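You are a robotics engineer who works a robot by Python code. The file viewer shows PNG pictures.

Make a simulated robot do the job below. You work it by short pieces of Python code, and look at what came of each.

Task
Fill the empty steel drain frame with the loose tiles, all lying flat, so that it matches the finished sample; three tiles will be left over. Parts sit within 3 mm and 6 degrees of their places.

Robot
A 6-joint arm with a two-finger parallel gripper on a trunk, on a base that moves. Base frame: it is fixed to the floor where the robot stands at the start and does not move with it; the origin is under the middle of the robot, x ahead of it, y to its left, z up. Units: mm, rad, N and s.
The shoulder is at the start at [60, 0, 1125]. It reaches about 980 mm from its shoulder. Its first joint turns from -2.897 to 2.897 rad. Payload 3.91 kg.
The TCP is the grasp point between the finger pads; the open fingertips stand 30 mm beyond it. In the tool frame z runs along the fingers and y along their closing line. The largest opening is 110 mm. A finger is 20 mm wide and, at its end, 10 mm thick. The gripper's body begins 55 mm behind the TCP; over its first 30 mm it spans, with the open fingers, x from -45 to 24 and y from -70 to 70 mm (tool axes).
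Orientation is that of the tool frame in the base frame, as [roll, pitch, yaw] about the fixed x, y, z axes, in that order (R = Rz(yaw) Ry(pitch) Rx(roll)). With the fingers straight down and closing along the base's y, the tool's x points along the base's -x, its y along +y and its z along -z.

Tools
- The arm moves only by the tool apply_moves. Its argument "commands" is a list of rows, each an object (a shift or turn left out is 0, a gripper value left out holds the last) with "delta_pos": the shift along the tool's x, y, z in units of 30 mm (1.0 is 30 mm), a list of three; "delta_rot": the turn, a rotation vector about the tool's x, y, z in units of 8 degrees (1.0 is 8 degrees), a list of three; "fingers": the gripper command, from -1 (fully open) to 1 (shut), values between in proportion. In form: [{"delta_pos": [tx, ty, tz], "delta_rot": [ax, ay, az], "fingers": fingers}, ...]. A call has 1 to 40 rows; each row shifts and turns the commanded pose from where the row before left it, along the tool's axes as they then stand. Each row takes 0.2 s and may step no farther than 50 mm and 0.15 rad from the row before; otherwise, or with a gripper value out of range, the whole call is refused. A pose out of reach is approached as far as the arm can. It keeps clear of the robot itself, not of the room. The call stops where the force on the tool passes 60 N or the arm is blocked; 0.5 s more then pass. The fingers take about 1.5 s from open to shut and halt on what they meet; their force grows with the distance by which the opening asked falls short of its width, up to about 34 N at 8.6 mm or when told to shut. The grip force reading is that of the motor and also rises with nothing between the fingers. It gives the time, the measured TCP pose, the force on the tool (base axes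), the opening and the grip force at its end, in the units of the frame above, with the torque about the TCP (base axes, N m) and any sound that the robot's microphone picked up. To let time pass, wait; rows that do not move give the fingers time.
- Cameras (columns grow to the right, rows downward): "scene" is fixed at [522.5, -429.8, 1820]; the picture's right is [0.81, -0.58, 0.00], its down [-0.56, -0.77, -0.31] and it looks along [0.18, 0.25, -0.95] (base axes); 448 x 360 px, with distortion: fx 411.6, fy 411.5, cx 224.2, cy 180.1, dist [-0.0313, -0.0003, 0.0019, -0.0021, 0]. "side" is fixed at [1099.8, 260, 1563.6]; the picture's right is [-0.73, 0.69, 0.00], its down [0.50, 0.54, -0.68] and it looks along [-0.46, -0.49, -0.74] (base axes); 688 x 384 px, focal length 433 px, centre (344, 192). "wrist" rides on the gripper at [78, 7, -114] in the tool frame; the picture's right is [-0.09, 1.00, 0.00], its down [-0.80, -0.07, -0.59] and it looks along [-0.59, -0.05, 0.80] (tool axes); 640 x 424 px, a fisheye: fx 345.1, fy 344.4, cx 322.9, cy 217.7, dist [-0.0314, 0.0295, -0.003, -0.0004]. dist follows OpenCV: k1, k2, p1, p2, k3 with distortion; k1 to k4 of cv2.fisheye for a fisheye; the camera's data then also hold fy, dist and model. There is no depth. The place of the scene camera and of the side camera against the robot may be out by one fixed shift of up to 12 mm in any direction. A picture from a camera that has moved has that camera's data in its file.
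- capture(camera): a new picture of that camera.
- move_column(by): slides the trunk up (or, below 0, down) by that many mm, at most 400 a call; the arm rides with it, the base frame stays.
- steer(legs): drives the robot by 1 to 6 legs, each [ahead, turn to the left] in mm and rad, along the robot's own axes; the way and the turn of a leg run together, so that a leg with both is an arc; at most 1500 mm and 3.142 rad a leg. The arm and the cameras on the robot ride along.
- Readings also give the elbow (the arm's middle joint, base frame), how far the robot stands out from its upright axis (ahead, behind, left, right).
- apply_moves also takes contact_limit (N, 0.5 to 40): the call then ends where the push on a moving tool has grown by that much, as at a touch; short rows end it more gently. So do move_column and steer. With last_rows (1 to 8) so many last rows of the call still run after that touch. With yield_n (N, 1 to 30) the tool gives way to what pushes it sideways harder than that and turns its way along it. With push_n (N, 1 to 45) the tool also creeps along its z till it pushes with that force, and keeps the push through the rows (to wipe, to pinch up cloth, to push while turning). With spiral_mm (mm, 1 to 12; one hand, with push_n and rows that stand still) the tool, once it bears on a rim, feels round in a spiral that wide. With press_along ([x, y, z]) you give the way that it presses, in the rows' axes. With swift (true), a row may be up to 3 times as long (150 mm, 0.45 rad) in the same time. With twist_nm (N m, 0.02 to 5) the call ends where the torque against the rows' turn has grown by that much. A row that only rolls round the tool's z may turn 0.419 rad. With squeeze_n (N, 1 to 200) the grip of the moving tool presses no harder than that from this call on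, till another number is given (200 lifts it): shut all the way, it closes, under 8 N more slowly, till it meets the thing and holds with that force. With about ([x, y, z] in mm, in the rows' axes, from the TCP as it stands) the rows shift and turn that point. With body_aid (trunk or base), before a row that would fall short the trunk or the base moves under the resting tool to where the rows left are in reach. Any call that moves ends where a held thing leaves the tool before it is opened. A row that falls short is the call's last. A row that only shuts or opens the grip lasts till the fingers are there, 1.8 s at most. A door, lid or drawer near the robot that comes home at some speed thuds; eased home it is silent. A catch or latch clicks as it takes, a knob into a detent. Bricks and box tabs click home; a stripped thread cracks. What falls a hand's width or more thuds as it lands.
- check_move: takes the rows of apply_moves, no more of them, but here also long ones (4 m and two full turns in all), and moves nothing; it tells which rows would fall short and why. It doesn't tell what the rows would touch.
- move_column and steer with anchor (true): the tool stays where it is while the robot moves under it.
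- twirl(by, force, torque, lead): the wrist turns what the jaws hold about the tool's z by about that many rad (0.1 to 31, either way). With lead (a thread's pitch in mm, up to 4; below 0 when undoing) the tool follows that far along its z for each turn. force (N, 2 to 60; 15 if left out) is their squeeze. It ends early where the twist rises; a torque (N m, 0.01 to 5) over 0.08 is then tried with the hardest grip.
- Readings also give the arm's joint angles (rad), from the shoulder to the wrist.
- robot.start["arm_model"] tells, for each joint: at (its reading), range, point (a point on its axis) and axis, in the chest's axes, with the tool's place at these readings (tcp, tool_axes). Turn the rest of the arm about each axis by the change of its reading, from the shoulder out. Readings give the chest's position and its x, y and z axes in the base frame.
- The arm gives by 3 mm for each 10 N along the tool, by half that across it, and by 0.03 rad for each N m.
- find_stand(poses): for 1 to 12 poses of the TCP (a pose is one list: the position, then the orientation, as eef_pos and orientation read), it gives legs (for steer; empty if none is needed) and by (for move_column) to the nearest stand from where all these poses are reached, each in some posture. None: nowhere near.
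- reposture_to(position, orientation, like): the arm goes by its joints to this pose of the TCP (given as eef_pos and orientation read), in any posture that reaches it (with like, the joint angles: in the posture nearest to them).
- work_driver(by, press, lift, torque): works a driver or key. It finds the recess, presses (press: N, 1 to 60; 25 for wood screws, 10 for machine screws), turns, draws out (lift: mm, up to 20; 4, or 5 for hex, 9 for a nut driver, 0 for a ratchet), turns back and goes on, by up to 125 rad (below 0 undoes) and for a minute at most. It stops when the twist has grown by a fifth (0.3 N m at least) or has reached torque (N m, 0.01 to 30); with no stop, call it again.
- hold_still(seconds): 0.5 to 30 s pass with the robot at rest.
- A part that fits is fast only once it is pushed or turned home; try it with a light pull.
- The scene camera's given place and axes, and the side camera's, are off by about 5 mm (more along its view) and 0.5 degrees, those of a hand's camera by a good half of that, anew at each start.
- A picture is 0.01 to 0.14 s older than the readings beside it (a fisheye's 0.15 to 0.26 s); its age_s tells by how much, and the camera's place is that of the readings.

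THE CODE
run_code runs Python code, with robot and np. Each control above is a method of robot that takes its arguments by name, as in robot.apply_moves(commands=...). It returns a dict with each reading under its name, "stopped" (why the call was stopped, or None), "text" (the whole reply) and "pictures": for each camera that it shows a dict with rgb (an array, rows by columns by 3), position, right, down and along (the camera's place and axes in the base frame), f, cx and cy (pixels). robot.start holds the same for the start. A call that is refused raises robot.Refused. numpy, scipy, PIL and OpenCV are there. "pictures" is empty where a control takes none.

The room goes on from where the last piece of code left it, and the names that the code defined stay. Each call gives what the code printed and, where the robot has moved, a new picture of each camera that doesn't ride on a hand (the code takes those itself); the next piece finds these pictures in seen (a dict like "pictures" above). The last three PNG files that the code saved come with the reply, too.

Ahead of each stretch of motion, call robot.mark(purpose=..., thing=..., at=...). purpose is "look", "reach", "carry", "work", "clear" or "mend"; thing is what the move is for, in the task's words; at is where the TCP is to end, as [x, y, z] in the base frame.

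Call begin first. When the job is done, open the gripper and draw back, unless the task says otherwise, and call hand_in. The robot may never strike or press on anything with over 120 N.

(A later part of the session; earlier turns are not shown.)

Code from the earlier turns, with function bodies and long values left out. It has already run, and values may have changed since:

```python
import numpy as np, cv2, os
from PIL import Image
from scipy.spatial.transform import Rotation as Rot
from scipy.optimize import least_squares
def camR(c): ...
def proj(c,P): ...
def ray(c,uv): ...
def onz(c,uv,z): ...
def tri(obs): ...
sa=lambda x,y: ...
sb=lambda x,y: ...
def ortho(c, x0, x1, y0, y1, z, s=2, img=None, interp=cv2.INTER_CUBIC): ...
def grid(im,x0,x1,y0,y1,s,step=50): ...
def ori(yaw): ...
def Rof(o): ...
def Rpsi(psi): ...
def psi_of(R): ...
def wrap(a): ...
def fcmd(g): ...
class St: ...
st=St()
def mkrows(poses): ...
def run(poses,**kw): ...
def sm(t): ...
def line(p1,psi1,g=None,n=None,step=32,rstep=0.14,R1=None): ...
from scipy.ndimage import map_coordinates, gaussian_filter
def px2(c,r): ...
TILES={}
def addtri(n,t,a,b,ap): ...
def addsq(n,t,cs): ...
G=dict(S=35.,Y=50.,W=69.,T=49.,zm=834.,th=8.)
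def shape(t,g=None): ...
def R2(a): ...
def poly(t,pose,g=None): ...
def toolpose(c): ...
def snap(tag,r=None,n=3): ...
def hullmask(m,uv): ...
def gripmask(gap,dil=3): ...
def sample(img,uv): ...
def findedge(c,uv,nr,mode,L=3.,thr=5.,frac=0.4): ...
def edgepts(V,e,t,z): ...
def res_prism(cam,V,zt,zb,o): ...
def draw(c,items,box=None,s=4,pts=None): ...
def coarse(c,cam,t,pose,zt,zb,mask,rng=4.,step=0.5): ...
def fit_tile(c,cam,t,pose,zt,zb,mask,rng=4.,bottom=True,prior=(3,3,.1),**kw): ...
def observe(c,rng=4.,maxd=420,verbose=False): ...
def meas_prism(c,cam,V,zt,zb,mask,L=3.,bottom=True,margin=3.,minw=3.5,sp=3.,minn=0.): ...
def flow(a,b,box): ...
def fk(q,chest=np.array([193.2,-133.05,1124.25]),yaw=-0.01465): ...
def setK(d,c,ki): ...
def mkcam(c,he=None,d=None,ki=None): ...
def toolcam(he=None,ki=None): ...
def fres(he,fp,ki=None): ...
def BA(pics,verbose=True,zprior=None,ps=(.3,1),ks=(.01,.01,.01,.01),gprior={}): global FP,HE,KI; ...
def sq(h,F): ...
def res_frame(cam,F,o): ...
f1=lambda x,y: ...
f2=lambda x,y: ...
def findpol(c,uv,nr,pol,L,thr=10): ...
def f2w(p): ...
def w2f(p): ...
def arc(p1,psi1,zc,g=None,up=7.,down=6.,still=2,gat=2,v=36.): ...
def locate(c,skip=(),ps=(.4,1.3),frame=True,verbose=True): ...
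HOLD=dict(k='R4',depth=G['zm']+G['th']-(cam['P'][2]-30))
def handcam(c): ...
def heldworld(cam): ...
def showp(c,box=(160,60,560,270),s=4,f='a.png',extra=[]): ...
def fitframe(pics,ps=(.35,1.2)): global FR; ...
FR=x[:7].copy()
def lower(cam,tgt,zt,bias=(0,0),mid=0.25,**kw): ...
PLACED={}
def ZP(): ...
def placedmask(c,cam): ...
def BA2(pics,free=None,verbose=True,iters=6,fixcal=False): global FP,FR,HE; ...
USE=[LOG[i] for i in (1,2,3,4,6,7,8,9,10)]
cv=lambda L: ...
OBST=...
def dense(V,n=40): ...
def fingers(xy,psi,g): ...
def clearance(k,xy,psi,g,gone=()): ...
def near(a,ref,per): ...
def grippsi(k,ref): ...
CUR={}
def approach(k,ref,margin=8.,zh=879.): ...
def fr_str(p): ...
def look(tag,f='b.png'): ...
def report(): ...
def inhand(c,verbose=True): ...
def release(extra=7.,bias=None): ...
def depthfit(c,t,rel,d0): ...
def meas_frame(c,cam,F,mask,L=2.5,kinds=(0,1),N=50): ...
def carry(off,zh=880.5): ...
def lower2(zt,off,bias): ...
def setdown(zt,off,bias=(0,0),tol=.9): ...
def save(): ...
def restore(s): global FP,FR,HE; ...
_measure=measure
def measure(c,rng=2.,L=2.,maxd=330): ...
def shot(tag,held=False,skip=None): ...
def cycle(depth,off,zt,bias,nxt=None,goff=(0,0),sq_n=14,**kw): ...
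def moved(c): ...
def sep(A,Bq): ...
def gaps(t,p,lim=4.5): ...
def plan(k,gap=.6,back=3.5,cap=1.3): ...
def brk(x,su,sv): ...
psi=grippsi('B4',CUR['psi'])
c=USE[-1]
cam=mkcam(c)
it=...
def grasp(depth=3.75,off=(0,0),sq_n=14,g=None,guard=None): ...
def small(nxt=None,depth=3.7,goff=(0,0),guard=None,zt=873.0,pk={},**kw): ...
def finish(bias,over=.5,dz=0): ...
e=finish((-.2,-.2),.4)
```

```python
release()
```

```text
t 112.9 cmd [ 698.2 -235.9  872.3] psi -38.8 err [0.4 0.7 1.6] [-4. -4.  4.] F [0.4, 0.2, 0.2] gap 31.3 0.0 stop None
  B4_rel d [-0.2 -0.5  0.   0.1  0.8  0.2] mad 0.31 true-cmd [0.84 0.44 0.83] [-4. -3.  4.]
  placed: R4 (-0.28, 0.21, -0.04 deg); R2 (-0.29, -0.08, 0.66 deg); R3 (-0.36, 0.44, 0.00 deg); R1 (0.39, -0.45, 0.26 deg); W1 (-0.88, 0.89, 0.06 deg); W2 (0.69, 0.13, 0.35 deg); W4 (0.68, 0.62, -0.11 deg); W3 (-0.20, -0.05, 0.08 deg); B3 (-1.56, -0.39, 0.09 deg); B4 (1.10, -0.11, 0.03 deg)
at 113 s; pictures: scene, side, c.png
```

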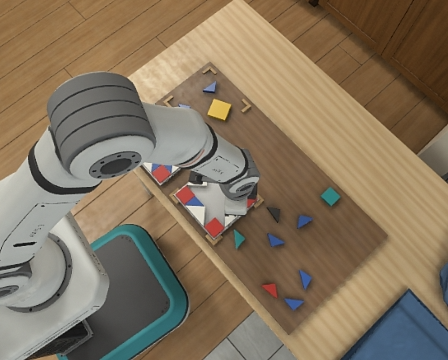

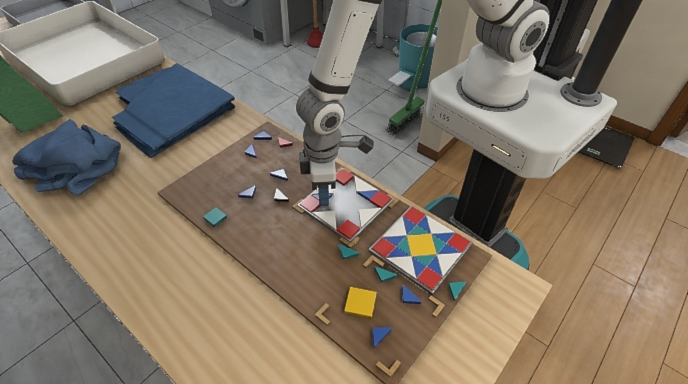

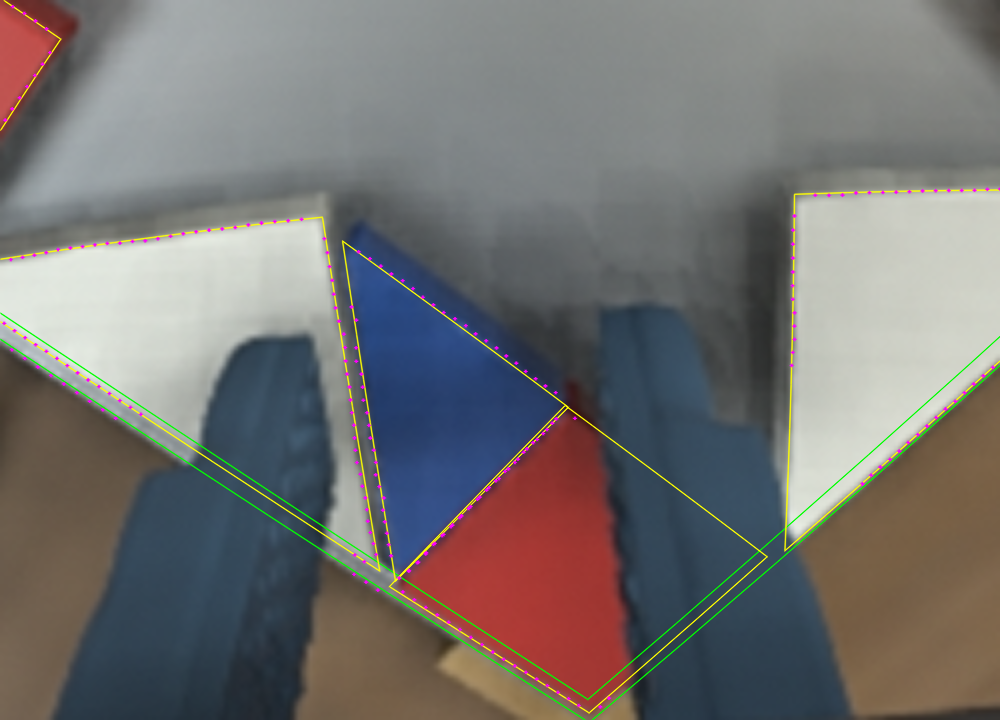

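```python
approach('B8',-42)
small(('B1',1),depth=3.6)
```

```text
t 116.0 cmd [ 665.8 -507.5  879. ] psi -42.4 err [-0.  -0.6  2. ] [-2. -3.  0.] F [0.1, 0.1, -1.1] gap 32.4 0.0 stop None
  B8_over d [ 0.2  0.6  0.3  1.7 -0.7  1.4] mad 0.25 true-cmd [0.85 0.13 1.57] [ 1. -3.  4.]
  tile [ 665.82 -507.54   -2.31] this view [ 0.04  0.03 -0.  ] 68 rms 0.44 psi -42.4 room [(16.4, 'B7'), (29.2, 'XR')]
  plan B8 ['R2', 'W4'] bias [ 0.8  -0.06] {'R2': 0.86, 'W4': 1.38, 'B4': 0.87, 'rim': 0.72} off [-2.9   1.47] {'R2': 2.43, 'W4': 2.91, 'B4': 2.4, 'rim': 4.41}
t 118.0 cmd [ 665.  -507.6  862.6] psi -42.6 err [1.3 0.1 2.4] [ 3. -3. -2.] F [0.7, -0.3, 0.4] gap 23.2 13.0 stop None
  inhand [-1.14 -0.51] free fit 0.02 deg 69 rms 0.51
  B8_grip d [-0.3  0.9  0.4  0.4 -0.2  1.3] mad 0.22 true-cmd [1.54 0.08 1.76] [ 2. -3. -1.]
  depth 3.40
  inhand [-1.03 -0.54] free fit -0.06 deg 68 rms 0.47
t 121.2 cmd [ 714.9 -216.5  880.5] psi -38.6 err [-0.9  0.4  2.4] [-5. -2.  2.] F [0.1, -0.4, 0.3] gap 23.2 12.2 stop None
  inhand [-1.12 -0.65] free fit -0.26 deg 64 rms 0.61
  B8_hover d [-0.1  0.  -0.8  0.6 -0.2 -0.5] mad 0.30 true-cmd [-0.55 -0.23  0.51] [-3. -2.  3.]
  held - place (-3.55, 1.19, 0.11 deg) bottom z 845.3 tips z 851.0 mean F [0.1, -0.15, -0.25]
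  apparent slip -0.18 size fit (array([-1.73, -0.56, -1.58,  4.37]), np.float64(0.62))
  lower via [0.62 0.35] to [ 4.46 -0.76] dz -8.0 turn -0.11
t 122.5 cmd [ 719.3 -217.2  872.5] psi -38.7 err [-0.5  2.   0.2] [-5. -2.  4.] F [-0.4, -0.3, 0.0] gap 23.2 12.7 stop None
  inhand [-0.92 -0.35] free fit 0.38 deg 52 rms 0.57
  B8_low d [ 0.2 -0.5  0.6  0.5 -0.4  0.3] mad 0.34 true-cmd [-0.14  0.12  0.56] [-3. -3.  5.]
  held - place (1.61, 0.29, 0.28 deg) bottom z 837.4 tips z 843.1 mean F [-0.32, -0.14, 0.24]
  ok
t 123.3 cmd [ 719.3 -217.2  872.5] psi -38.7 err [-0.3  2.   0. ] [-5. -2.  4.] F [-0.7, -0.4, 0.6] gap 31.3 0.0 stop None
  B8_rel d [-0.  -0.4  0.6  0.2  0.1  0.2] mad 0.35 true-cmd [-0.14  0.19  0.27] [-3. -2.  5.]
  placed: R4 (-0.31, 0.15, -0.04 deg); R2 (-0.13, -0.14, 0.91 deg); R3 (-0.40, 0.47, 0.01 deg); R1 (0.41, -0.34, 0.29 deg); W1 (-0.93, 0.82, 0.07 deg); W2 (0.67, 0.16, 0.36 deg); W4 (0.67, 0.65, -0.11 deg); W3 (-0.23, -0.04, 0.06 deg); B3 (-1.59, -0.34, 0.08 deg); B4 (0.98, 0.01, 0.14 deg); B8 (2.76, -0.30, -0.37 deg)
t 126.4 cmd [833.2  59.5 879. ] psi 1.2 err [-0.   0.3  1.4] [-5. -3.  3.] F [-0.8, 0.4, 0.4] gap 32.3 0.0 stop None
  B1_over d [-0.4  0.4 -0.8  1.  -0.  -0.3] mad 0.41 true-cmd [-0.47  0.63  0.73] [-4. -3.  2.]
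  tile [833.32  59.79  -1.54] this view [0.23 0.16 0.01] 73 rms 0.57 psi 2.0 room [(4.3, 'Y'), (24.6, 'A')]
at 126 s; pictures: scene, side, b.png, c.png, a.png
```

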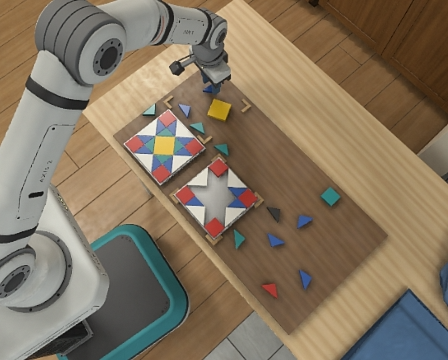

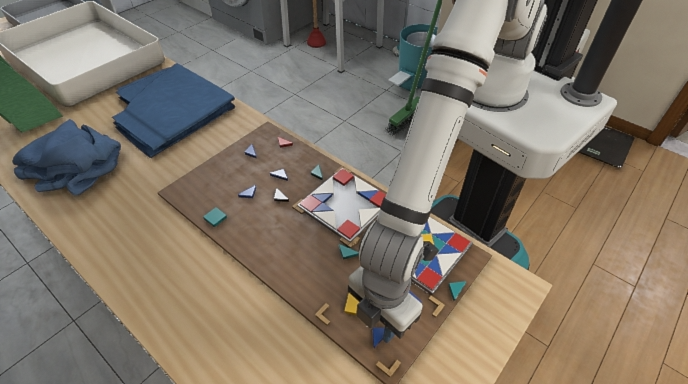

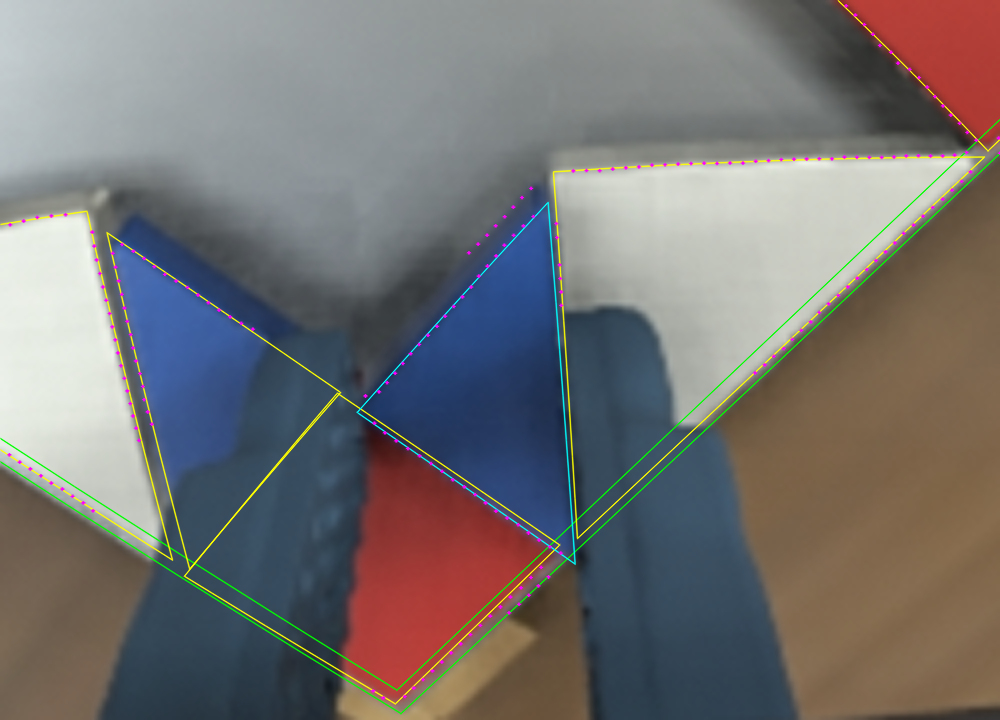

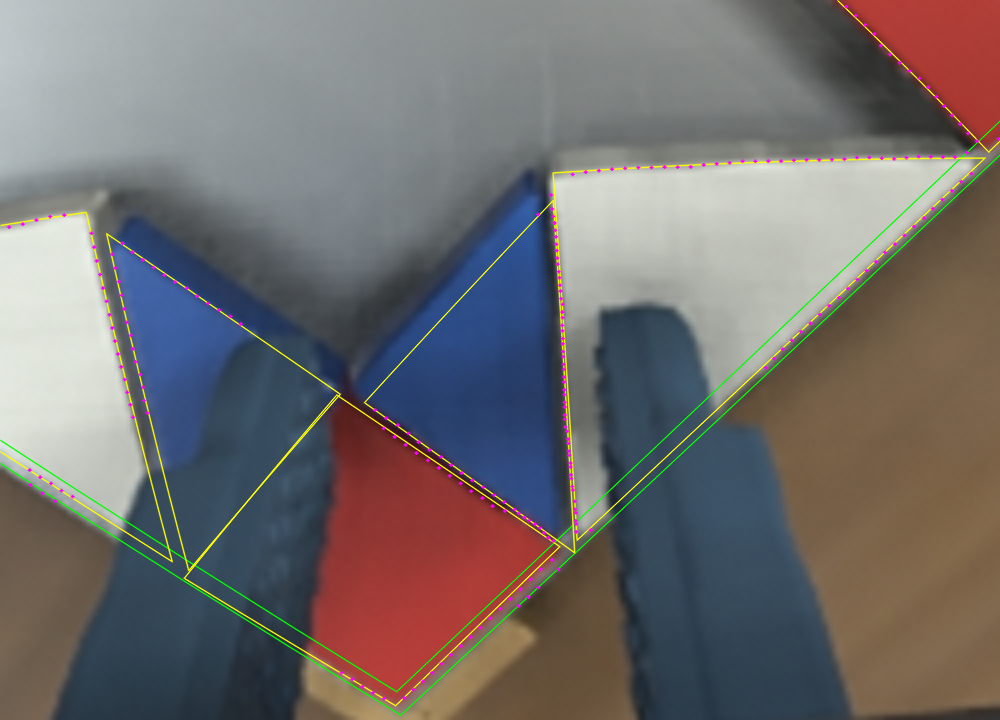

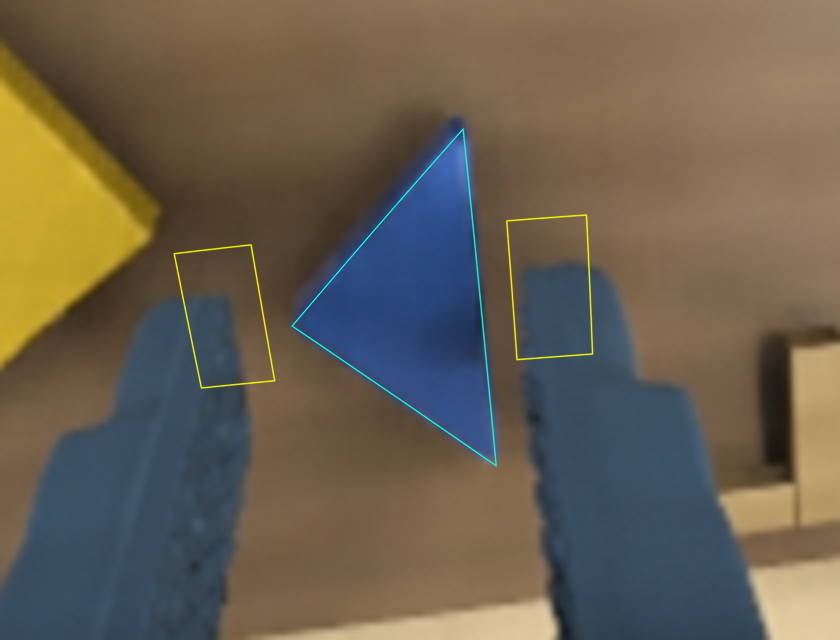

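```python
def chan(c,key):
    if 'sm' not in c: c['sm']=gaussian_filter(c['rgb'].astype(np.float32),(0.6,0.6,0))
    r_,g_,b_=c['sm'][...,0],c['sm'][...,1],c['sm'][...,2]
    return {'B':lambda:np.clip(b_-g_,0,None),'T':lambda:np.clip(g_-r_-np.clip(b_-g_,0,None)*.6,0,None),'R':lambda:np.clip(r_-g_,0,None),'Y':lambda:np.clip(g_-b_,0,None),'W':lambda:np.minimum(np.minimum(r_,g_),b_)}[key]()
_findedge=findedge;CH=[None]
def findedge(c,uv,nr,mode,L=3.,thr=5.,frac=0.4):
    if CH[0] is None: return _findedge(c,uv,nr,mode,L,thr,frac)
    im=chan(c,CH[0]);s=np.arange(-L-0.75,L+0.751,0.25);tg=np.stack([-nr[:,1],nr[:,0]],1);pr=0
    for k in (-2,-1,0,1,2):
        U=uv[:,None]+s[None,:,None]*nr[:,None]+k*tg[:,None];pr=pr+map_coordinates(im,[U[...,1],U[...,0]],order=1,mode='nearest')/5
    g=pr[:,:-4]-pr[:,4:];s=s[2:-2];out=np.full(len(uv),np.nan)
    for i,gi in enumerate(g):
        k=np.where((gi[1:-1]>=gi[:-2])&(gi[1:-1]>gi[2:])&(gi[1:-1]>max(4,.55*gi.max())))[0]+1
        if not len(k): continue
        j=k[0] if mode=='first' else k[-1];a=max(j-3,0);b=min(j+4,len(s));w=np.clip(gi[a:b]-0.75*gi[j],0,None);out[i]=(w*s[a:b]).sum()/w.sum()
    return out
from matplotlib.path import Path as _P
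```

```text
Traceback (most recent call last):
  File "code55", line 18, in <module>
    from matplotlib.path import Path as _P
ModuleNotFoundError: No module named 'matplotlib'
at 126 s; pictures: none, as the robot has not moved
```

```python
def inside(V,P):
    d=np.roll(V,-1,0)-V;n=np.c_[d[:,1],-d[:,0]];return ((P[:,None]-V[None])*n[None]).sum(2).max(1)<0
def meas_placed(c,cam,k,mask,L,pose=None):
    T=PLACED[k];V=poly(T['t'],T['pose'] if pose is None else pose)
    CH[0]=k[0]
    try: o=meas_prism(c,cam,V,ZP(),FR[6],mask,L,bottom=False)
    finally: CH[0]=None
    if not len(o): return o
    E=o[:,0].astype(int);P=edgepts(V,E,o[:,1],np.zeros(len(o)))[:,:2];d=V[(E+1)%len(V)]-V[E];n=np.c_[d[:,1],-d[:,0]]/np.linalg.norm(d,axis=1)[:,None]
    vis=((cam['position'][:2]-P)*n).sum(1)>8;adj=np.zeros(len(o),bool)
    for j in c.get('placed',[]):
        if j!=k: adj|=inside(poly(PLACED[j]['t'],PLACED[j]['pose']),P+3.5*n)
    return o[~(vis&adj)] if k[0] in 'BTR' else o
def measure(c,rng=2.,L=2.,maxd=330):
    pl=c.get('placed',[]);_measure(c,rng,L,maxd);cam=mkcam(c);mask=c.get('mask');mask=gripmask(c['gap']) if mask is None else mask
    c['po']={};i=[id(q) for q in USE].index(id(c))
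    for k in pl:
        if np.linalg.norm(PLACED[k]['pose'][:2]-cam['P'][:2])>88 or i<PLACED[k].get('since',0): continue
        o=meas_placed(c,cam,k,mask,L+.5)
        if len(o)>5: c['po'][k]=o
PLACED['B8']['pose']=PLACED['B8']['p0']=f2w(PLACED['B8']['tgt']+[1,0,0])
tags=[q['tag'] for q in USE];PLACED['R2']['since']=tags.index('B42_low')
for it in range(2):
    for q in USE:
        if q.get('placed'): measure(q,1.,2.5 if it==0 else 2)
    BA2(USE);report()
c=[q for q in USE if q['tag']=='B8_rel'][0];cam=mkcam(c)
showp(c,(200,70,450,250),4,'c.png',extra=[(cam,poly(T['t'],T['pose']),ZP(),(255,255,0)) for T in PLACED.values()])
```

```text
HE [-2.32  3.73  1.16 -0.87 -1.4   0.15] FP [ 1.17  9.48 30.35] {'S': 35.02, 'Y': 49.97, 'W': 69.58, 'T': 47.76, 'zm': 828.64, 'th': 9.18, 'bias': -0.02, 'thp': 9.18} 
FR [ 668.987 -195.681    0.112   75.302   72.094  837.796  832.54 ] mad 0.25 24228
  placed: R4 (-0.22, 0.20, -0.19 deg); R2 (0.38, -0.02, 0.19 deg); R3 (-0.43, 0.40, -0.09 deg); R1 (0.37, -0.40, 0.13 deg); W1 (-0.87, 0.79, 0.14 deg); W2 (0.64, 0.12, 0.34 deg); W4 (0.71, 0.59, -0.15 deg); W3 (-0.22, -0.12, 0.04 deg); B3 (-1.58, 0.55, -0.02 deg); B4 (0.77, 0.17, -0.33 deg); B8 (0.46, -0.04, -0.82 deg)
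HE [-2.33  3.73  1.15 -0.85 -1.33  0.16] FP [ 1.17  9.48 30.35] {'S': 35.02, 'Y': 49.97, 'W': 69.58, 'T': 47.77, 'zm': 828.64, 'th': 9.17, 'bias': -0.01, 'thp': 9.17} 
FR [ 668.991 -195.682    0.112   75.303   72.091  837.802  832.541] mad 0.26 24099
  placed: R4 (-0.22, 0.20, -0.17 deg); R2 (0.38, -0.01, 0.18 deg); R3 (-0.43, 0.39, -0.09 deg); R1 (0.37, -0.40, 0.13 deg); W1 (-0.86, 0.80, 0.10 deg); W2 (0.64, 0.12, 0.35 deg); W4 (0.71, 0.59, -0.14 deg); W3 (-0.23, -0.12, 0.05 deg); B3 (-1.59, 0.54, 0.00 deg); B4 (0.75, 0.17, -0.31 deg); B8 (0.41, -0.00, -0.79 deg)
at 126 s; pictures: c.png
```

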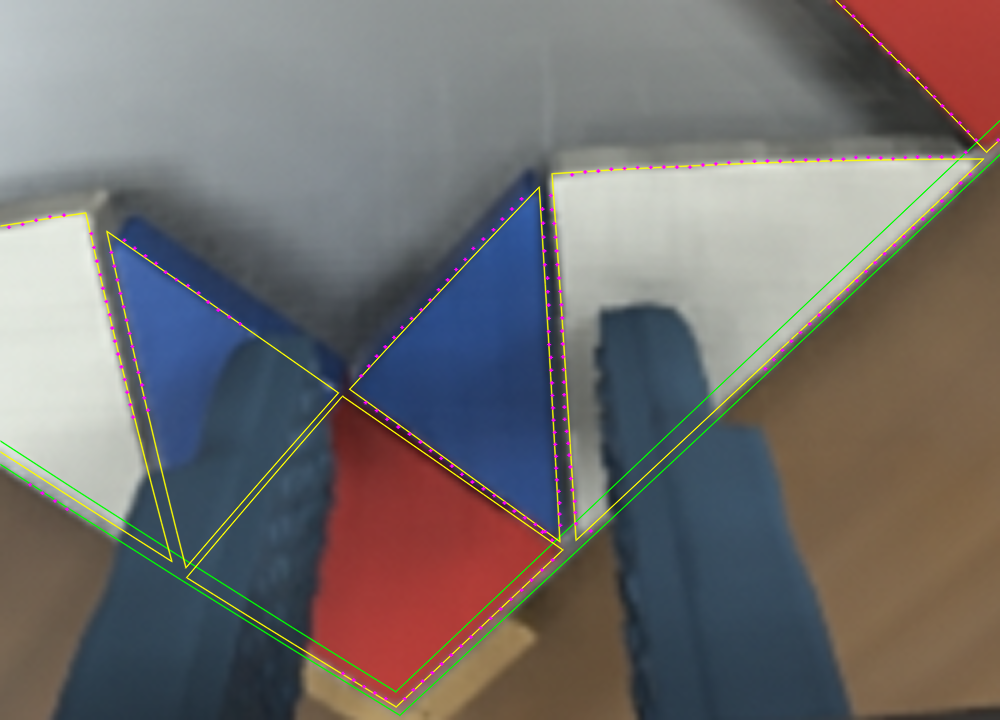

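```python
_inhand=inhand
def inhand(c,verbose=True):
    CH[0]=HOLD['k'][0] if HOLD['k'][0] in 'BT' else None
    try: return _inhand(c,verbose)
    finally: CH[0]=None
def moved(c):
    cam=mkcam(c);ch=False
    for k,o in c['po'].items():
        T=PLACED[k];cnt=np.bincount(o[:,0].astype(int),minlength=4)
        if k==HOLD.get('k') or np.linalg.norm(T['pose'][:2]-cam['P'][:2])>55: continue
        if (T['t'] in 'SY' and min(cnt[0]+cnt[2],cnt[1]+cnt[3])<9) or (T['t'] in 'WT' and (cnt>=7).sum()<2): continue
        s=least_squares(lambda x:np.r_[res_prism(cam,poly(T['t'],x),ZP(),FR[6],o),(x-T['pose'])/[1.5,1.5,.03]],T['pose'],loss='soft_l1',f_scale=.3,x_scale=[1,1,.05])
        d=s.x-T['pose']
        if np.hypot(*d[:2])>.55 or abs(d[2])>.025:
            print('  ',k,'seems shifted by',(R2(-FR[2])@d[:2]).round(2),'%.1f deg'%np.degrees(d[2]));ch=True;T['pose']=s.x;T['p0']=s.x.copy();T['since']=len(USE)-1
            for q in USE[:-1]: q.get('po',{}).pop(k,None)
    return ch
def report(): print('  placed:','; '.join(k+' %.1f %.1f %.1f'%(*(w2f(T['pose'])-T['tgt'])[:2],np.degrees(wrap((w2f(T['pose'])-T['tgt'])[2]))) for k,T in PLACED.items()))
def refresh():
    c=USE[-1];cam=mkcam(c);CUR['cam']=cam;T=TILES[CUR['k']];CUR['pose']=fit_tile(c,cam,T['t'],T['pose'],G['zm']+G['th'],G['zm'],gripmask(c['gap']),2)[0]
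refresh()
small(('B5',-4),depth=3.6,goff=(0,.5))
```

```text
plan B1 ['R3', 'W2'] bias [-0.33  0.73] {'R3': 1.11, 'W2': 1.07, 'B3': 2.33, 'rim': 0.78} off [ 1.2  -2.97] {'R3': 2.65, 'W2': 2.62, 'B3': 3.86, 'rim': 4.48}
t 128.3 cmd [834.   59.8 863.5] psi 2.0 err [-0.5  1.1  1.3] [-3. -5.  0.] F [0.1, 0.4, 0.9] gap 23.4 13.3 stop None
  inhand [-0.14 -0.32] free fit -0.12 deg 66 rms 0.49
  B1_grip d [-0.  -0.1 -0.1  0.4 -0.2  0.7] mad 0.33 true-cmd [-0.37  0.54  0.74] [-3. -4.  1.]
  depth 3.59
  inhand [-0.13 -0.32] free fit -0.11 deg 66 rms 0.49
t 131.6 cmd [ 639.  -156.5  880.5] psi -38.6 err [-0.6  1.5  1.2] [-5.  1.  1.] F [0.0, 0.1, 0.7] gap 23.4 12.3 stop None
  inhand [-0.24 -0.42] free fit -0.52 deg 65 rms 0.45
  B1_hover d [ 0.4 -0.6 -0.2  0.2 -0.1  0.2] mad 0.23 true-cmd [0.78 0.1  0.13] [-4.  1.  0.]
  held - place (1.80, -3.08, -0.09 deg) bottom z 845.1 tips z 850.6 mean F [0.35, 0.04, -0.09]
  apparent slip -0.20 size fit (array([-1.  , -0.3 , -1.58,  4.87]), np.float64(0.42))
  lower via [-0.61  0.05] to [-2.54  3.55] dz -7.6 turn 0.09
t 132.9 cmd [ 636.5 -153.   872.9] psi -38.5 err [-0.8  1.9  1.3] [-4.  2. -0.] F [0.2, -0.1, 0.3] gap 23.4 12.3 stop None
  inhand [-0.27 -0.48] free fit -0.12 deg 61 rms 0.28
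  B1_low d [ 1.5 -0.8 -0.7  0.  -0.7  0.8] mad 0.23 true-cmd [0.89 0.23 0.94] [-4.  1.  1.]
  held - place (-0.24, 0.82, 0.14 deg) bottom z 838.2 tips z 843.8 mean F [-0.18, 0.19, -0.33]
  ok
t 133.7 cmd [ 636.5 -153.   872.9] psi -38.5 err [-0.7  1.9  1.1] [-4.  2. -0.] F [0.0, -0.6, 0.5] gap 31.4 0.0 stop None
  B1_rel d [ 1.1 -0.5 -0.5  0.1 -0.7  0.1] mad 0.26 true-cmd [0.65 0.55 0.9 ] [-4.  1. -0.]
  placed: R4 -0.2 0.2 -0.2; R2 0.4 -0.0 0.2; R3 -0.5 0.4 -0.1; R1 0.4 -0.4 0.1; W1 -0.9 0.8 0.1; W2 0.6 0.1 0.3; W4 0.7 0.6 -0.1; W3 -0.2 -0.3 0.0; B3 -1.6 0.4 -0.1; B4 0.8 0.1 -0.3; B8 0.3 0.0 -0.7; B1 -0.1 -1.3 -1.0
t 136.8 cmd [ 807.4 -363.   879. ] psi -3.6 err [-1.4  1.8  2.7] [-1. -3.  5.] F [-0.4, -0.6, 0.0] gap 32.3 0.1 stop None
  B5_over d [-0.  -0.6  0.   0.7  0.  -6.7] mad 0.49 true-cmd [-0.47  0.89  2.01] [-0. -3. -2.]
  tile [ 807.42 -362.93    1.51] this view [-0.24 -0.01  0.  ] 78 rms 0.48 psi -3.6 room [(32.0, 'XK'), (57.9, 'B6')]
at 137 s; pictures: scene, side, b.png, c.png, a.png
```

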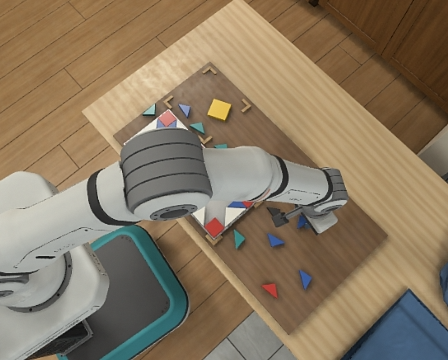

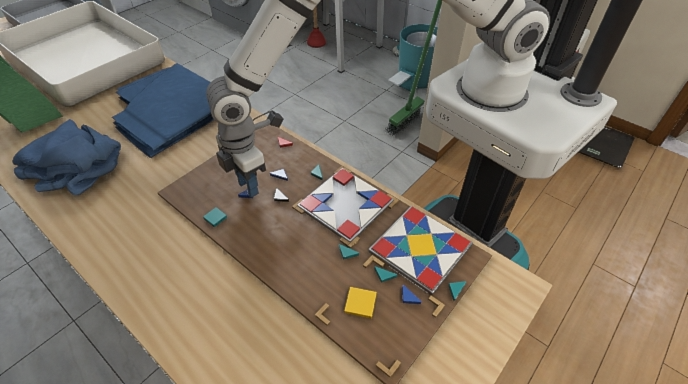

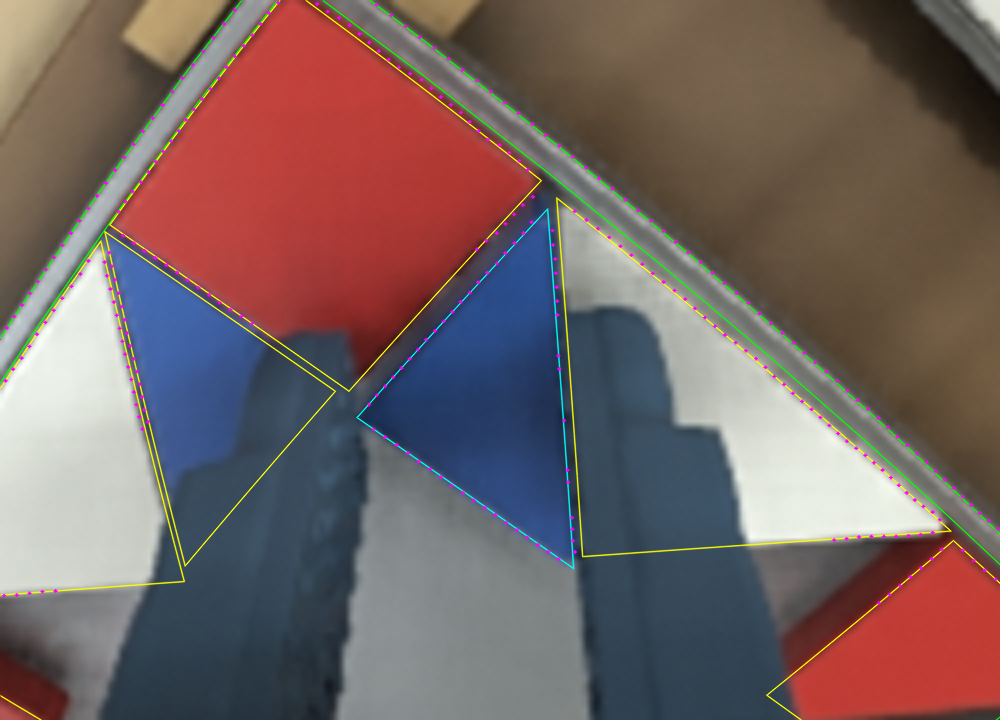

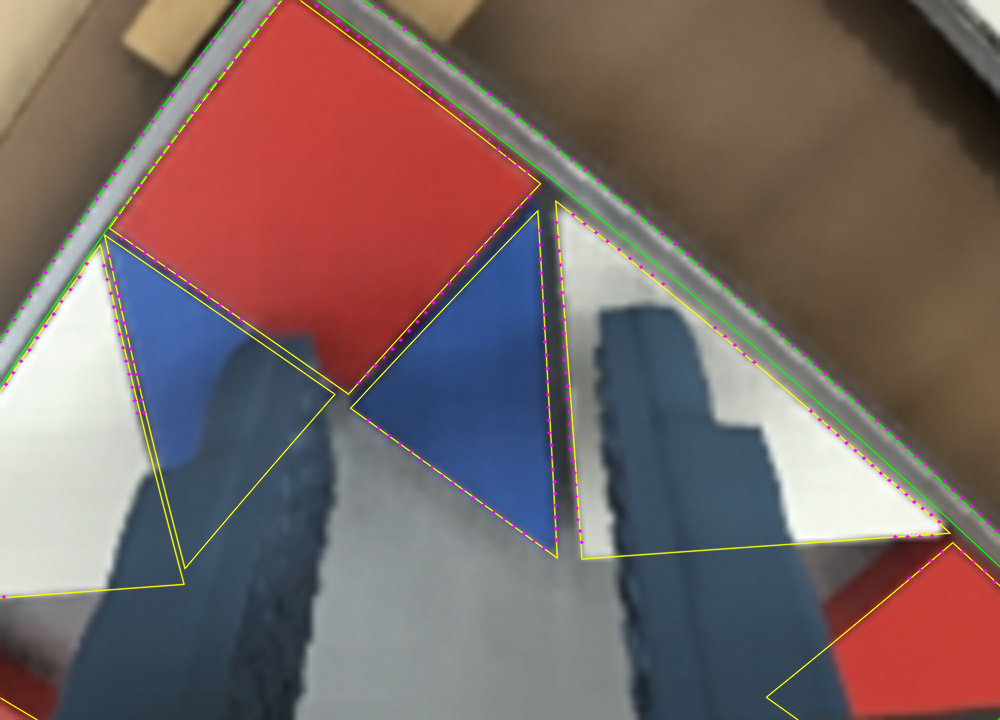

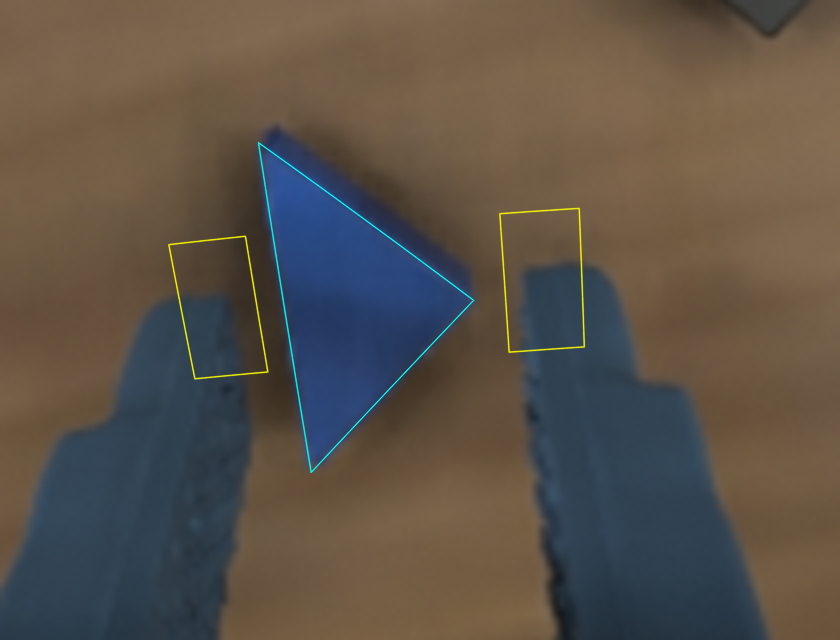

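```python
small(('B7',67),depth=3.6,zt=872.4,pk=dict(gap=.55,cap=1.1))
```

```text
plan B5 ['R1', 'W4'] bias [ 0.77 -0.  ] {'R1': 0.57, 'W4': 0.57, 'B8': 1.82, 'rim': 0.75} off [-2.93 -1.53] {'R1': 2.1, 'W4': 2.1, 'B8': 3.22, 'rim': 4.44}
t 138.7 cmd [ 807.6 -363.8  862.2] psi -3.4 err [ 1.2 -0.4  1.9] [-1. -3.  2.] F [-0.3, -0.5, 0.5] gap 23.4 13.0 stop None
  inhand [-0.14 -0.07] free fit 0.19 deg 67 rms 0.41
  B5_grip d [-1.4 -0.3 -0.4  0.7 -0.1 -0.8] mad 0.30 true-cmd [0.14 0.05 1.68] [-0. -2.  1.]
  depth 3.96
  inhand [-0.34 -0.04] free fit 0.19 deg 68 rms 0.42
t 141.6 cmd [ 708.2 -165.4  880.5] psi 51.4 err [-0.3  1.3  0.1] [-3.  1. -4.] F [-0.1, 0.1, -0.2] gap 23.4 13.2 stop None
  inhand [-0.24  0.15] free fit -0.03 deg 71 rms 0.45
  B5_hover d [ 0.2 -0.5 -0.3 -1.7 -0.9  0.6] mad 0.38 true-cmd [0.33 1.73 0.08] [-6. -0. -4.]
  held - place (-2.47, 0.15, -0.27 deg) bottom z 845.4 tips z 850.6 mean F [-0.12, 0.36, -0.11]
  apparent slip 0.19 size fit (array([-1.01,  0.25,  1.57,  5.32]), np.float64(0.42))
  lower via [-0.27 -1.73] to [3.24 0.21] dz -8.2 turn 0.27
t 142.9 cmd [ 711.4 -165.2  872.3] psi 51.6 err [-1.2 -0.2  0.6] [-5. -0.  0.] F [-0.2, 0.3, 0.5] gap 23.4 12.5 stop None
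  inhand [-0.27  0.2 ] free fit 0.22 deg 69 rms 0.40
  B5_low d [-0.1 -0.1 -0.8 -1.2 -0.8 -0.8] mad 0.36 true-cmd [-0.5   0.6  -0.69] [-7. -1. -1.]
  held - place (-0.22, -1.05, 0.23 deg) bottom z 836.5 tips z 841.6 mean F [-0.13, -0.03, 0.85]
  NOT OK
at 143 s; pictures: scene, side, b.png
```

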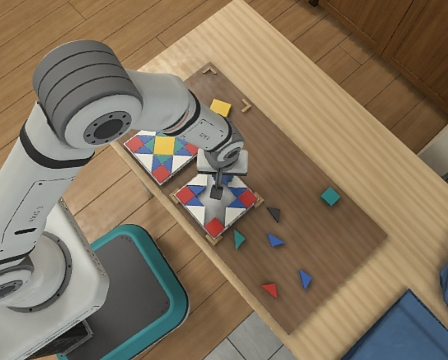

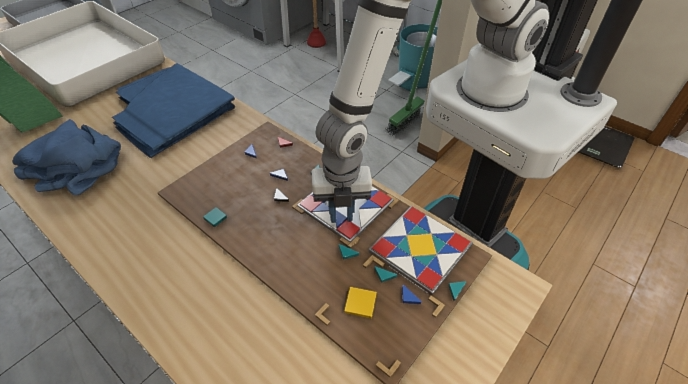

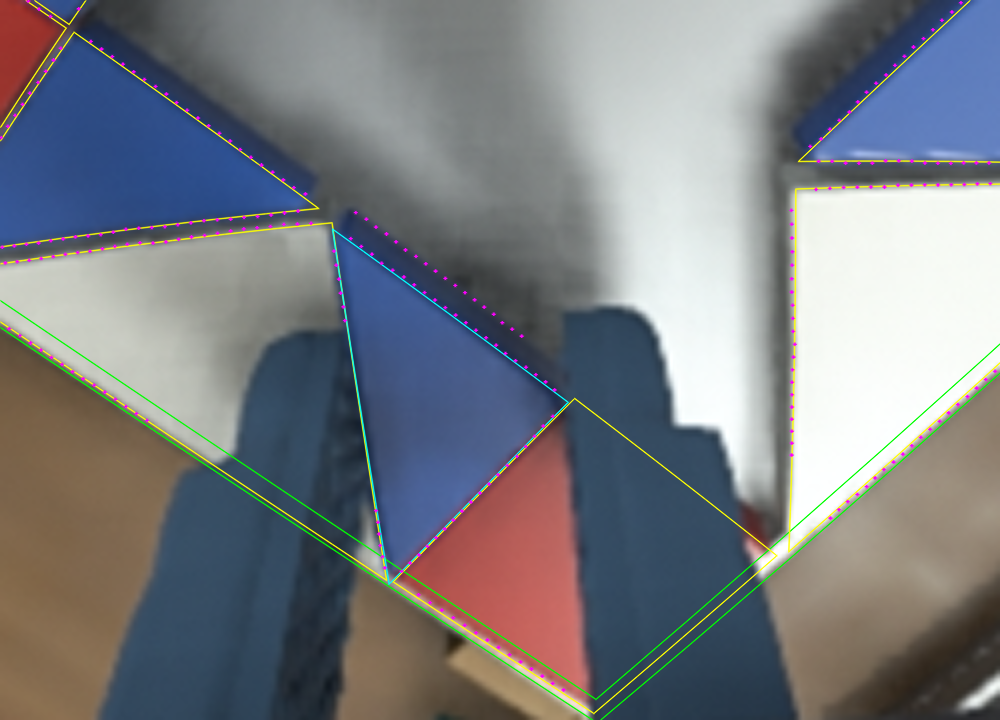

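```python
release();approach('B7',67)
def small(nxt=None,depth=3.6,goff=(0,0),guard=None,zt=872.7,pk={},tol=1.5,**kw):
    k=CUR['k'];off,bias=plan(k,**{**dict(gap=.55,back=4 if k[0]=='B' else 2.6,cap=1.1),**pk});CUR['ob']=(off,bias)
    gap=grasp(depth,off=goff,guard=guard)
    if abs(gap-23.4)>1.2 or HOLD['depth']<2.2 or HOLD['depth']>5.2: print('CHECK GRIP');return
    carry(off);e=w2f(CUR['hw'])-CUR['tgt']
    if abs(CUR['slip'])>.9 or np.hypot(*(e[:2]-off))>3 or abs(wrap(e[2]))>.04: print('CHECK HOLD');return
    if setdown(zt,off,bias,tol=tol):
        release()
        if nxt: approach(*nxt,**kw)
small(('B2',87))
```

```text
t 143.9 cmd [ 711.4 -165.2  872.3] psi 51.6 err [-1.  -0.1  0.6] [-4.  1.  0.] F [-0.5, -0.5, 0.9] gap 31.2 0.1 stop None
  B5_rel d [ 0.3  0.2 -0.8 -1.9 -1.2 -0.5] mad 0.39 true-cmd [-0.    0.96 -0.73] [-6. -0. -1.]
  placed: R4 -0.2 0.2 -0.2; R2 0.3 0.0 0.1; R3 -0.4 0.4 -0.1; R1 0.3 -0.4 0.1; W1 -0.9 0.8 0.1; W2 0.6 0.1 0.3; W4 0.7 0.5 -0.1; W3 -0.2 -0.3 0.0; B3 -1.6 0.5 -0.0; B4 1.0 0.2 -0.0; B8 0.1 -0.2 -0.5; B1 -0.0 -1.6 -1.1; B5 -1.6 0.1 -0.5
t 147.2 cmd [ 727.8 -478.9  879. ] psi 67.3 err [-0.3  0.3  2.9] [-1. -1. -2.] F [0.6, 0.7, -0.7] gap 32.3 0.1 stop None
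  B7_over d [-0.  -1.1 -0.3 -0.1  0.3  0. ] mad 0.57 true-cmd [-0.64  0.06  1.93] [-0. -1. -1.]
  tile [ 727.74 -478.7    -0.4 ] this view [ 0.07  0.08 -0.  ] 77 rms 0.44 psi 67.3 room [(49.1, 'XR'), (82.2, 'B6')]
  plan B7 ['R4', 'W3'] bias [-0.81 -0.24] {'R4': 0.57, 'W3': 0.58, 'B3': 2.96, 'rim': 0.7} off [2.89 1.29] {'R4': 2.11, 'W3': 2.11, 'B3': 4.49, 'rim': 4.4}
t 149.4 cmd [ 728.5 -478.7  862.3] psi 67.3 err [-0.9 -0.2  3.4] [ 0.  0. -3.] F [0.5, -0.2, 0.0] gap 23.4 13.1 stop None
  inhand [-0.15 -0.41] free fit -0.11 deg 66 rms 0.54
  B7_grip d [-0.2 -0.1  0.4  0.3  0.5  0.2] mad 1.03 true-cmd [-0.96 -0.23  3.06] [ 0.  1. -2.]
  depth 2.47
  inhand [ 0.47 -0.56] free fit -0.05 deg 70 rms 0.55
t 152.5 cmd [ 629.1 -225.8  880.5] psi 51.4 err [-0.2  1.2  0.4] [ 1. -2.  1.] F [-1.1, -0.4, -0.3] gap 23.4 12.7 stop None
  inhand [ 0.4 -0.5] free fit 0.20 deg 68 rms 0.48
  B7_hover d [ 0.3  0.8  0.3 -1.2  0.8  1. ] mad 0.27 true-cmd [0.03 1.91 0.32] [-0. -0.  3.]
  held - place (3.02, 3.20, 0.21 deg) bottom z 844.2 tips z 850.8 mean F [0.61, 0.1, -0.23]
  apparent slip -0.14 size fit (array([-0.5 , -0.32, -1.57,  4.26]), np.float64(0.46))
  lower via [ 0.08 -1.91] to [-3.43 -3.84] dz -8.1 turn -0.21
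t 153.8 cmd [ 625.7 -229.6  872.4] psi 51.2 err [-0.7 -0.2  0.6] [ 1. -2. -3.] F [0.7, -0.2, -0.1] gap 23.4 12.8 stop None
  inhand [1.22 0.08] free fit 0.57 deg 43 rms 0.39
  B7_low d [ 0.4  0.1  0.4 -0.9  0.6  0.4] mad 0.26 true-cmd [ 0.31  1.3  -0.02] [-0. -1. -2.]
   R4 seems shifted by [-0.35 -0.6 ] 0.2 deg
  held - place (-0.42, 0.08, -0.18 deg) bottom z 835.7 tips z 842.4 mean F [0.11, 0.48, -0.3]
  ok
t 154.6 cmd [ 625.7 -229.6  872.4] psi 51.2 err [0.4 1.4 0.8] [ 1. -2. -3.] F [1.0, -0.4, -0.2] gap 31.2 0.0 stop None
  B7_rel d [-0.9 -0.1 -0.1 -0.7  0.4  0.4] mad 0.20 true-cmd [-0.42  1.86  0.73] [ 0. -2. -2.]
  placed: R4 -0.6 -0.4 -0.0; R2 0.3 0.1 0.1; R3 -0.5 0.4 -0.1; R1 0.3 -0.5 0.1; W1 -0.8 0.8 0.1; W2 0.6 0.1 0.3; W4 0.7 0.5 -0.1; W3 -0.2 -0.4 -0.1; B3 -1.7 0.6 -0.0; B4 1.1 0.1 0.0; B8 0.2 -0.2 -0.5; B1 0.2 -1.7 -1.1; B5 -1.5 -0.0 -0.5; B7 -0.7 -0.5 -0.4
t 157.7 cmd [744.3  50.8 879. ] psi 87.6 err [0.5 0.1 1.6] [-2. -2. -1.] F [0.1, -0.8, -0.2] gap 32.4 0.0 stop None
  B2_over d [0.1 0.1 0.2 0.4 0.3 0.2] mad 0.25 true-cmd [0.02 0.29 1.37] [-2. -2. -0.]
  tile [744.32  50.56  -0.04] this view [ 0.21 -0.19 -0.01] 69 rms 0.70 psi 87.6 room [(9.1, 'sample'), (15.3, 'C')]
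at 158 s; pictures: scene, side, b.png, c.png, a.png
```

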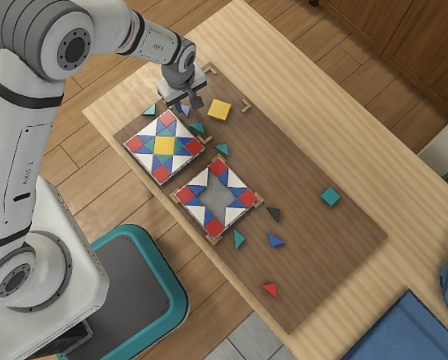

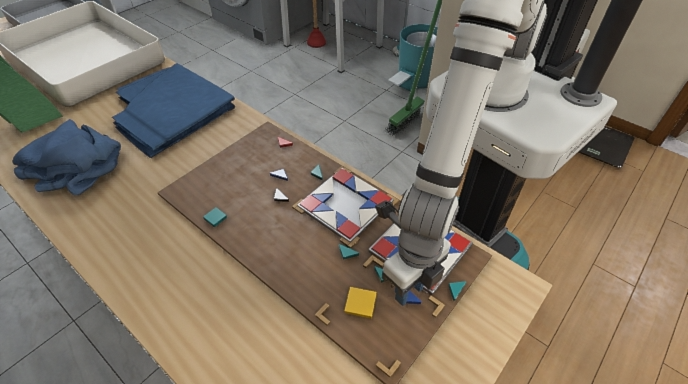

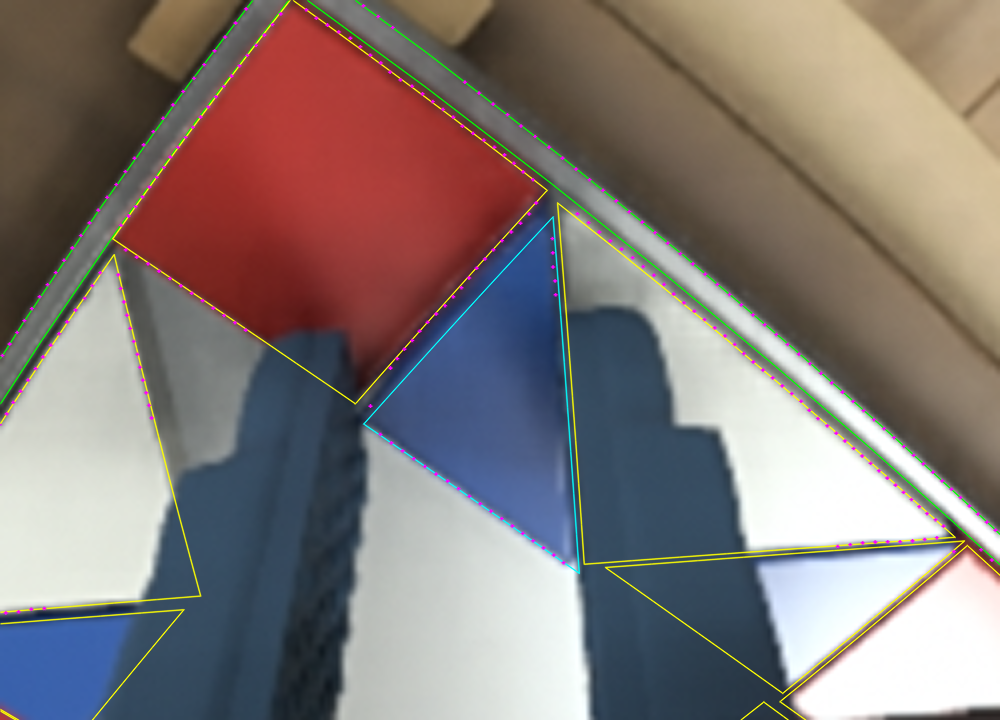

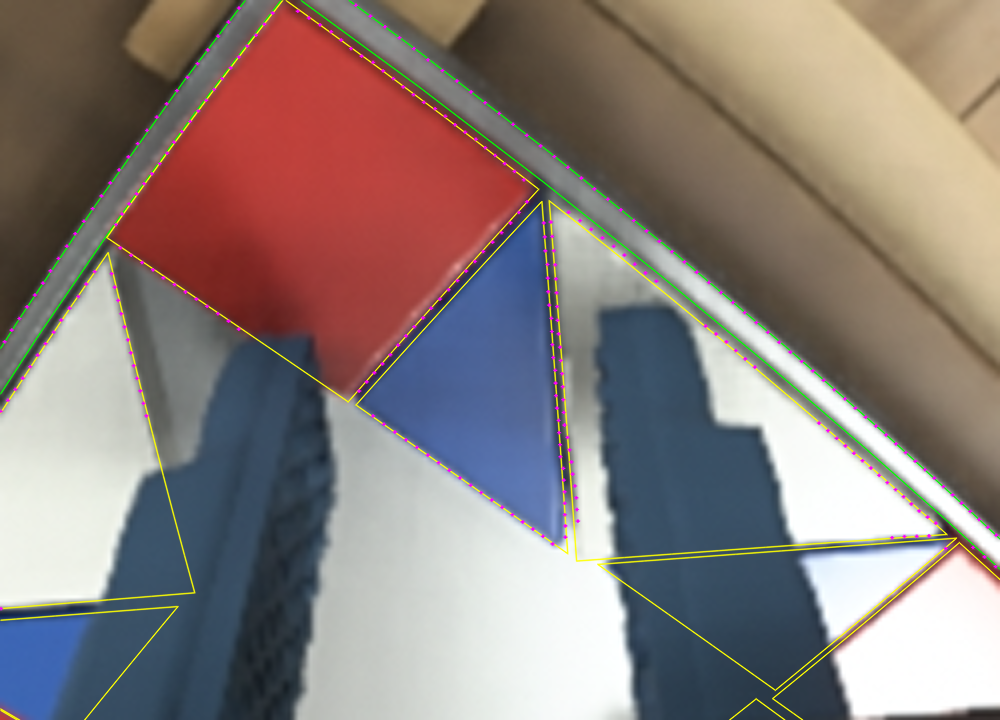

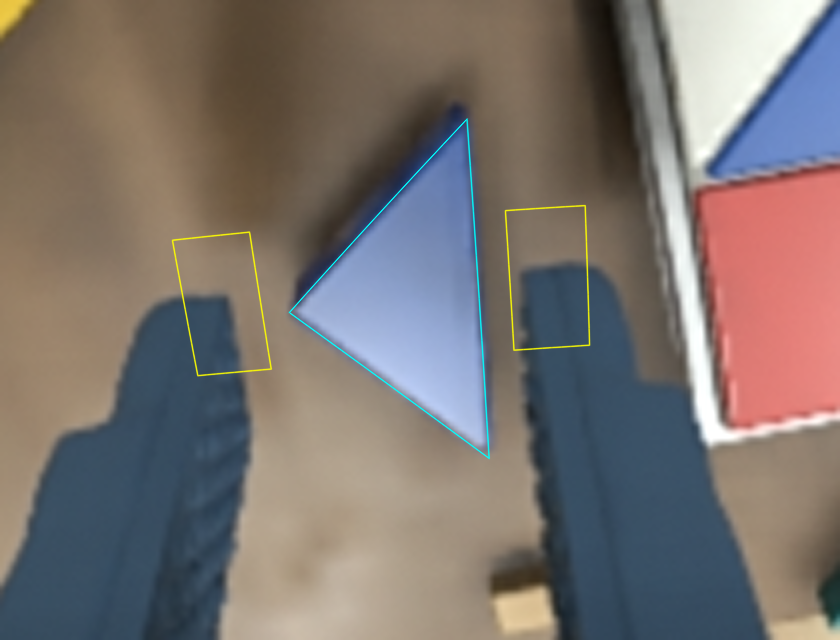

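```python
small(('B6',115),depth=3.7)
```

```text
plan B2 ['R1', 'W2'] bias [0.72 0.78] {'R1': 0.58, 'W2': 0.57, 'B5': 1.82, 'rim': 0.73} off [-0.81 -2.91] {'R1': 2.12, 'W2': 2.1, 'B1': 1.77, 'B5': 0.41, 'rim': 4.43}
t 160.0 cmd [744.5  50.1 862.8] psi 87.6 err [-0.5  1.7  1.2] [-2. -2. -0.] F [0.1, -0.3, -0.9] gap 23.0 12.8 stop None
  inhand [-0.81 -0.56] free fit -0.34 deg 61 rms 0.63
  B2_grip d [-0.2 -0.8 -0.   0.3  0.1 -0.7] mad 0.26 true-cmd [-0.36  1.23 -0.02] [-3. -1. -1.]
  depth 5.10
  inhand [-1.54 -0.38] free fit -0.35 deg 59 rms 0.59
t 162.7 cmd [ 690.8 -149.3  880.5] psi 51.5 err [ 0.4 -1.1  2.1] [-5.  2.  5.] F [-0.1, 0.3, -0.1] gap 23.0 12.3 stop None
  inhand [-1.62 -0.43] free fit -0.46 deg 58 rms 0.55
  B2_hover d [-0.5 -0.4 -0.3  0.8  0.8 -0.4] mad 0.33 true-cmd [-0.15 -0.29  1.59] [-3.  2.  4.]
  held - place (-1.10, -3.38, 0.23 deg) bottom z 848.1 tips z 852.1 mean F [0.25, 0.08, 0.27]
  apparent slip -0.15 size fit (array([-2.96, -0.06, -1.57,  7.67]), np.float64(0.52))
  lower via [0.23 0.5 ] to [1.34 4.34] dz -9.4 turn -0.23
t 164.0 cmd [ 692.1 -145.   871.1] psi 51.3 err [ 0.7 -0.6  2.2] [-3.  2. -0.] F [-2.1, -1.2, 2.2] gap 23.0 12.2 stop None
  inhand [-1.67 -0.47] free fit -0.44 deg 63 rms 0.46
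  B2_low d [-0.7 -0.9 -0.3 -0.3  0.   0.9] mad 0.32 true-cmd [-0.54 -0.91  1.41] [-5.  2.  1.]
  held - place (0.22, 0.09, -0.22 deg) bottom z 838.6 tips z 842.5 mean F [-1.13, -1.88, 2.89]
  NOT OK
at 164 s; pictures: scene, side, b.png
```

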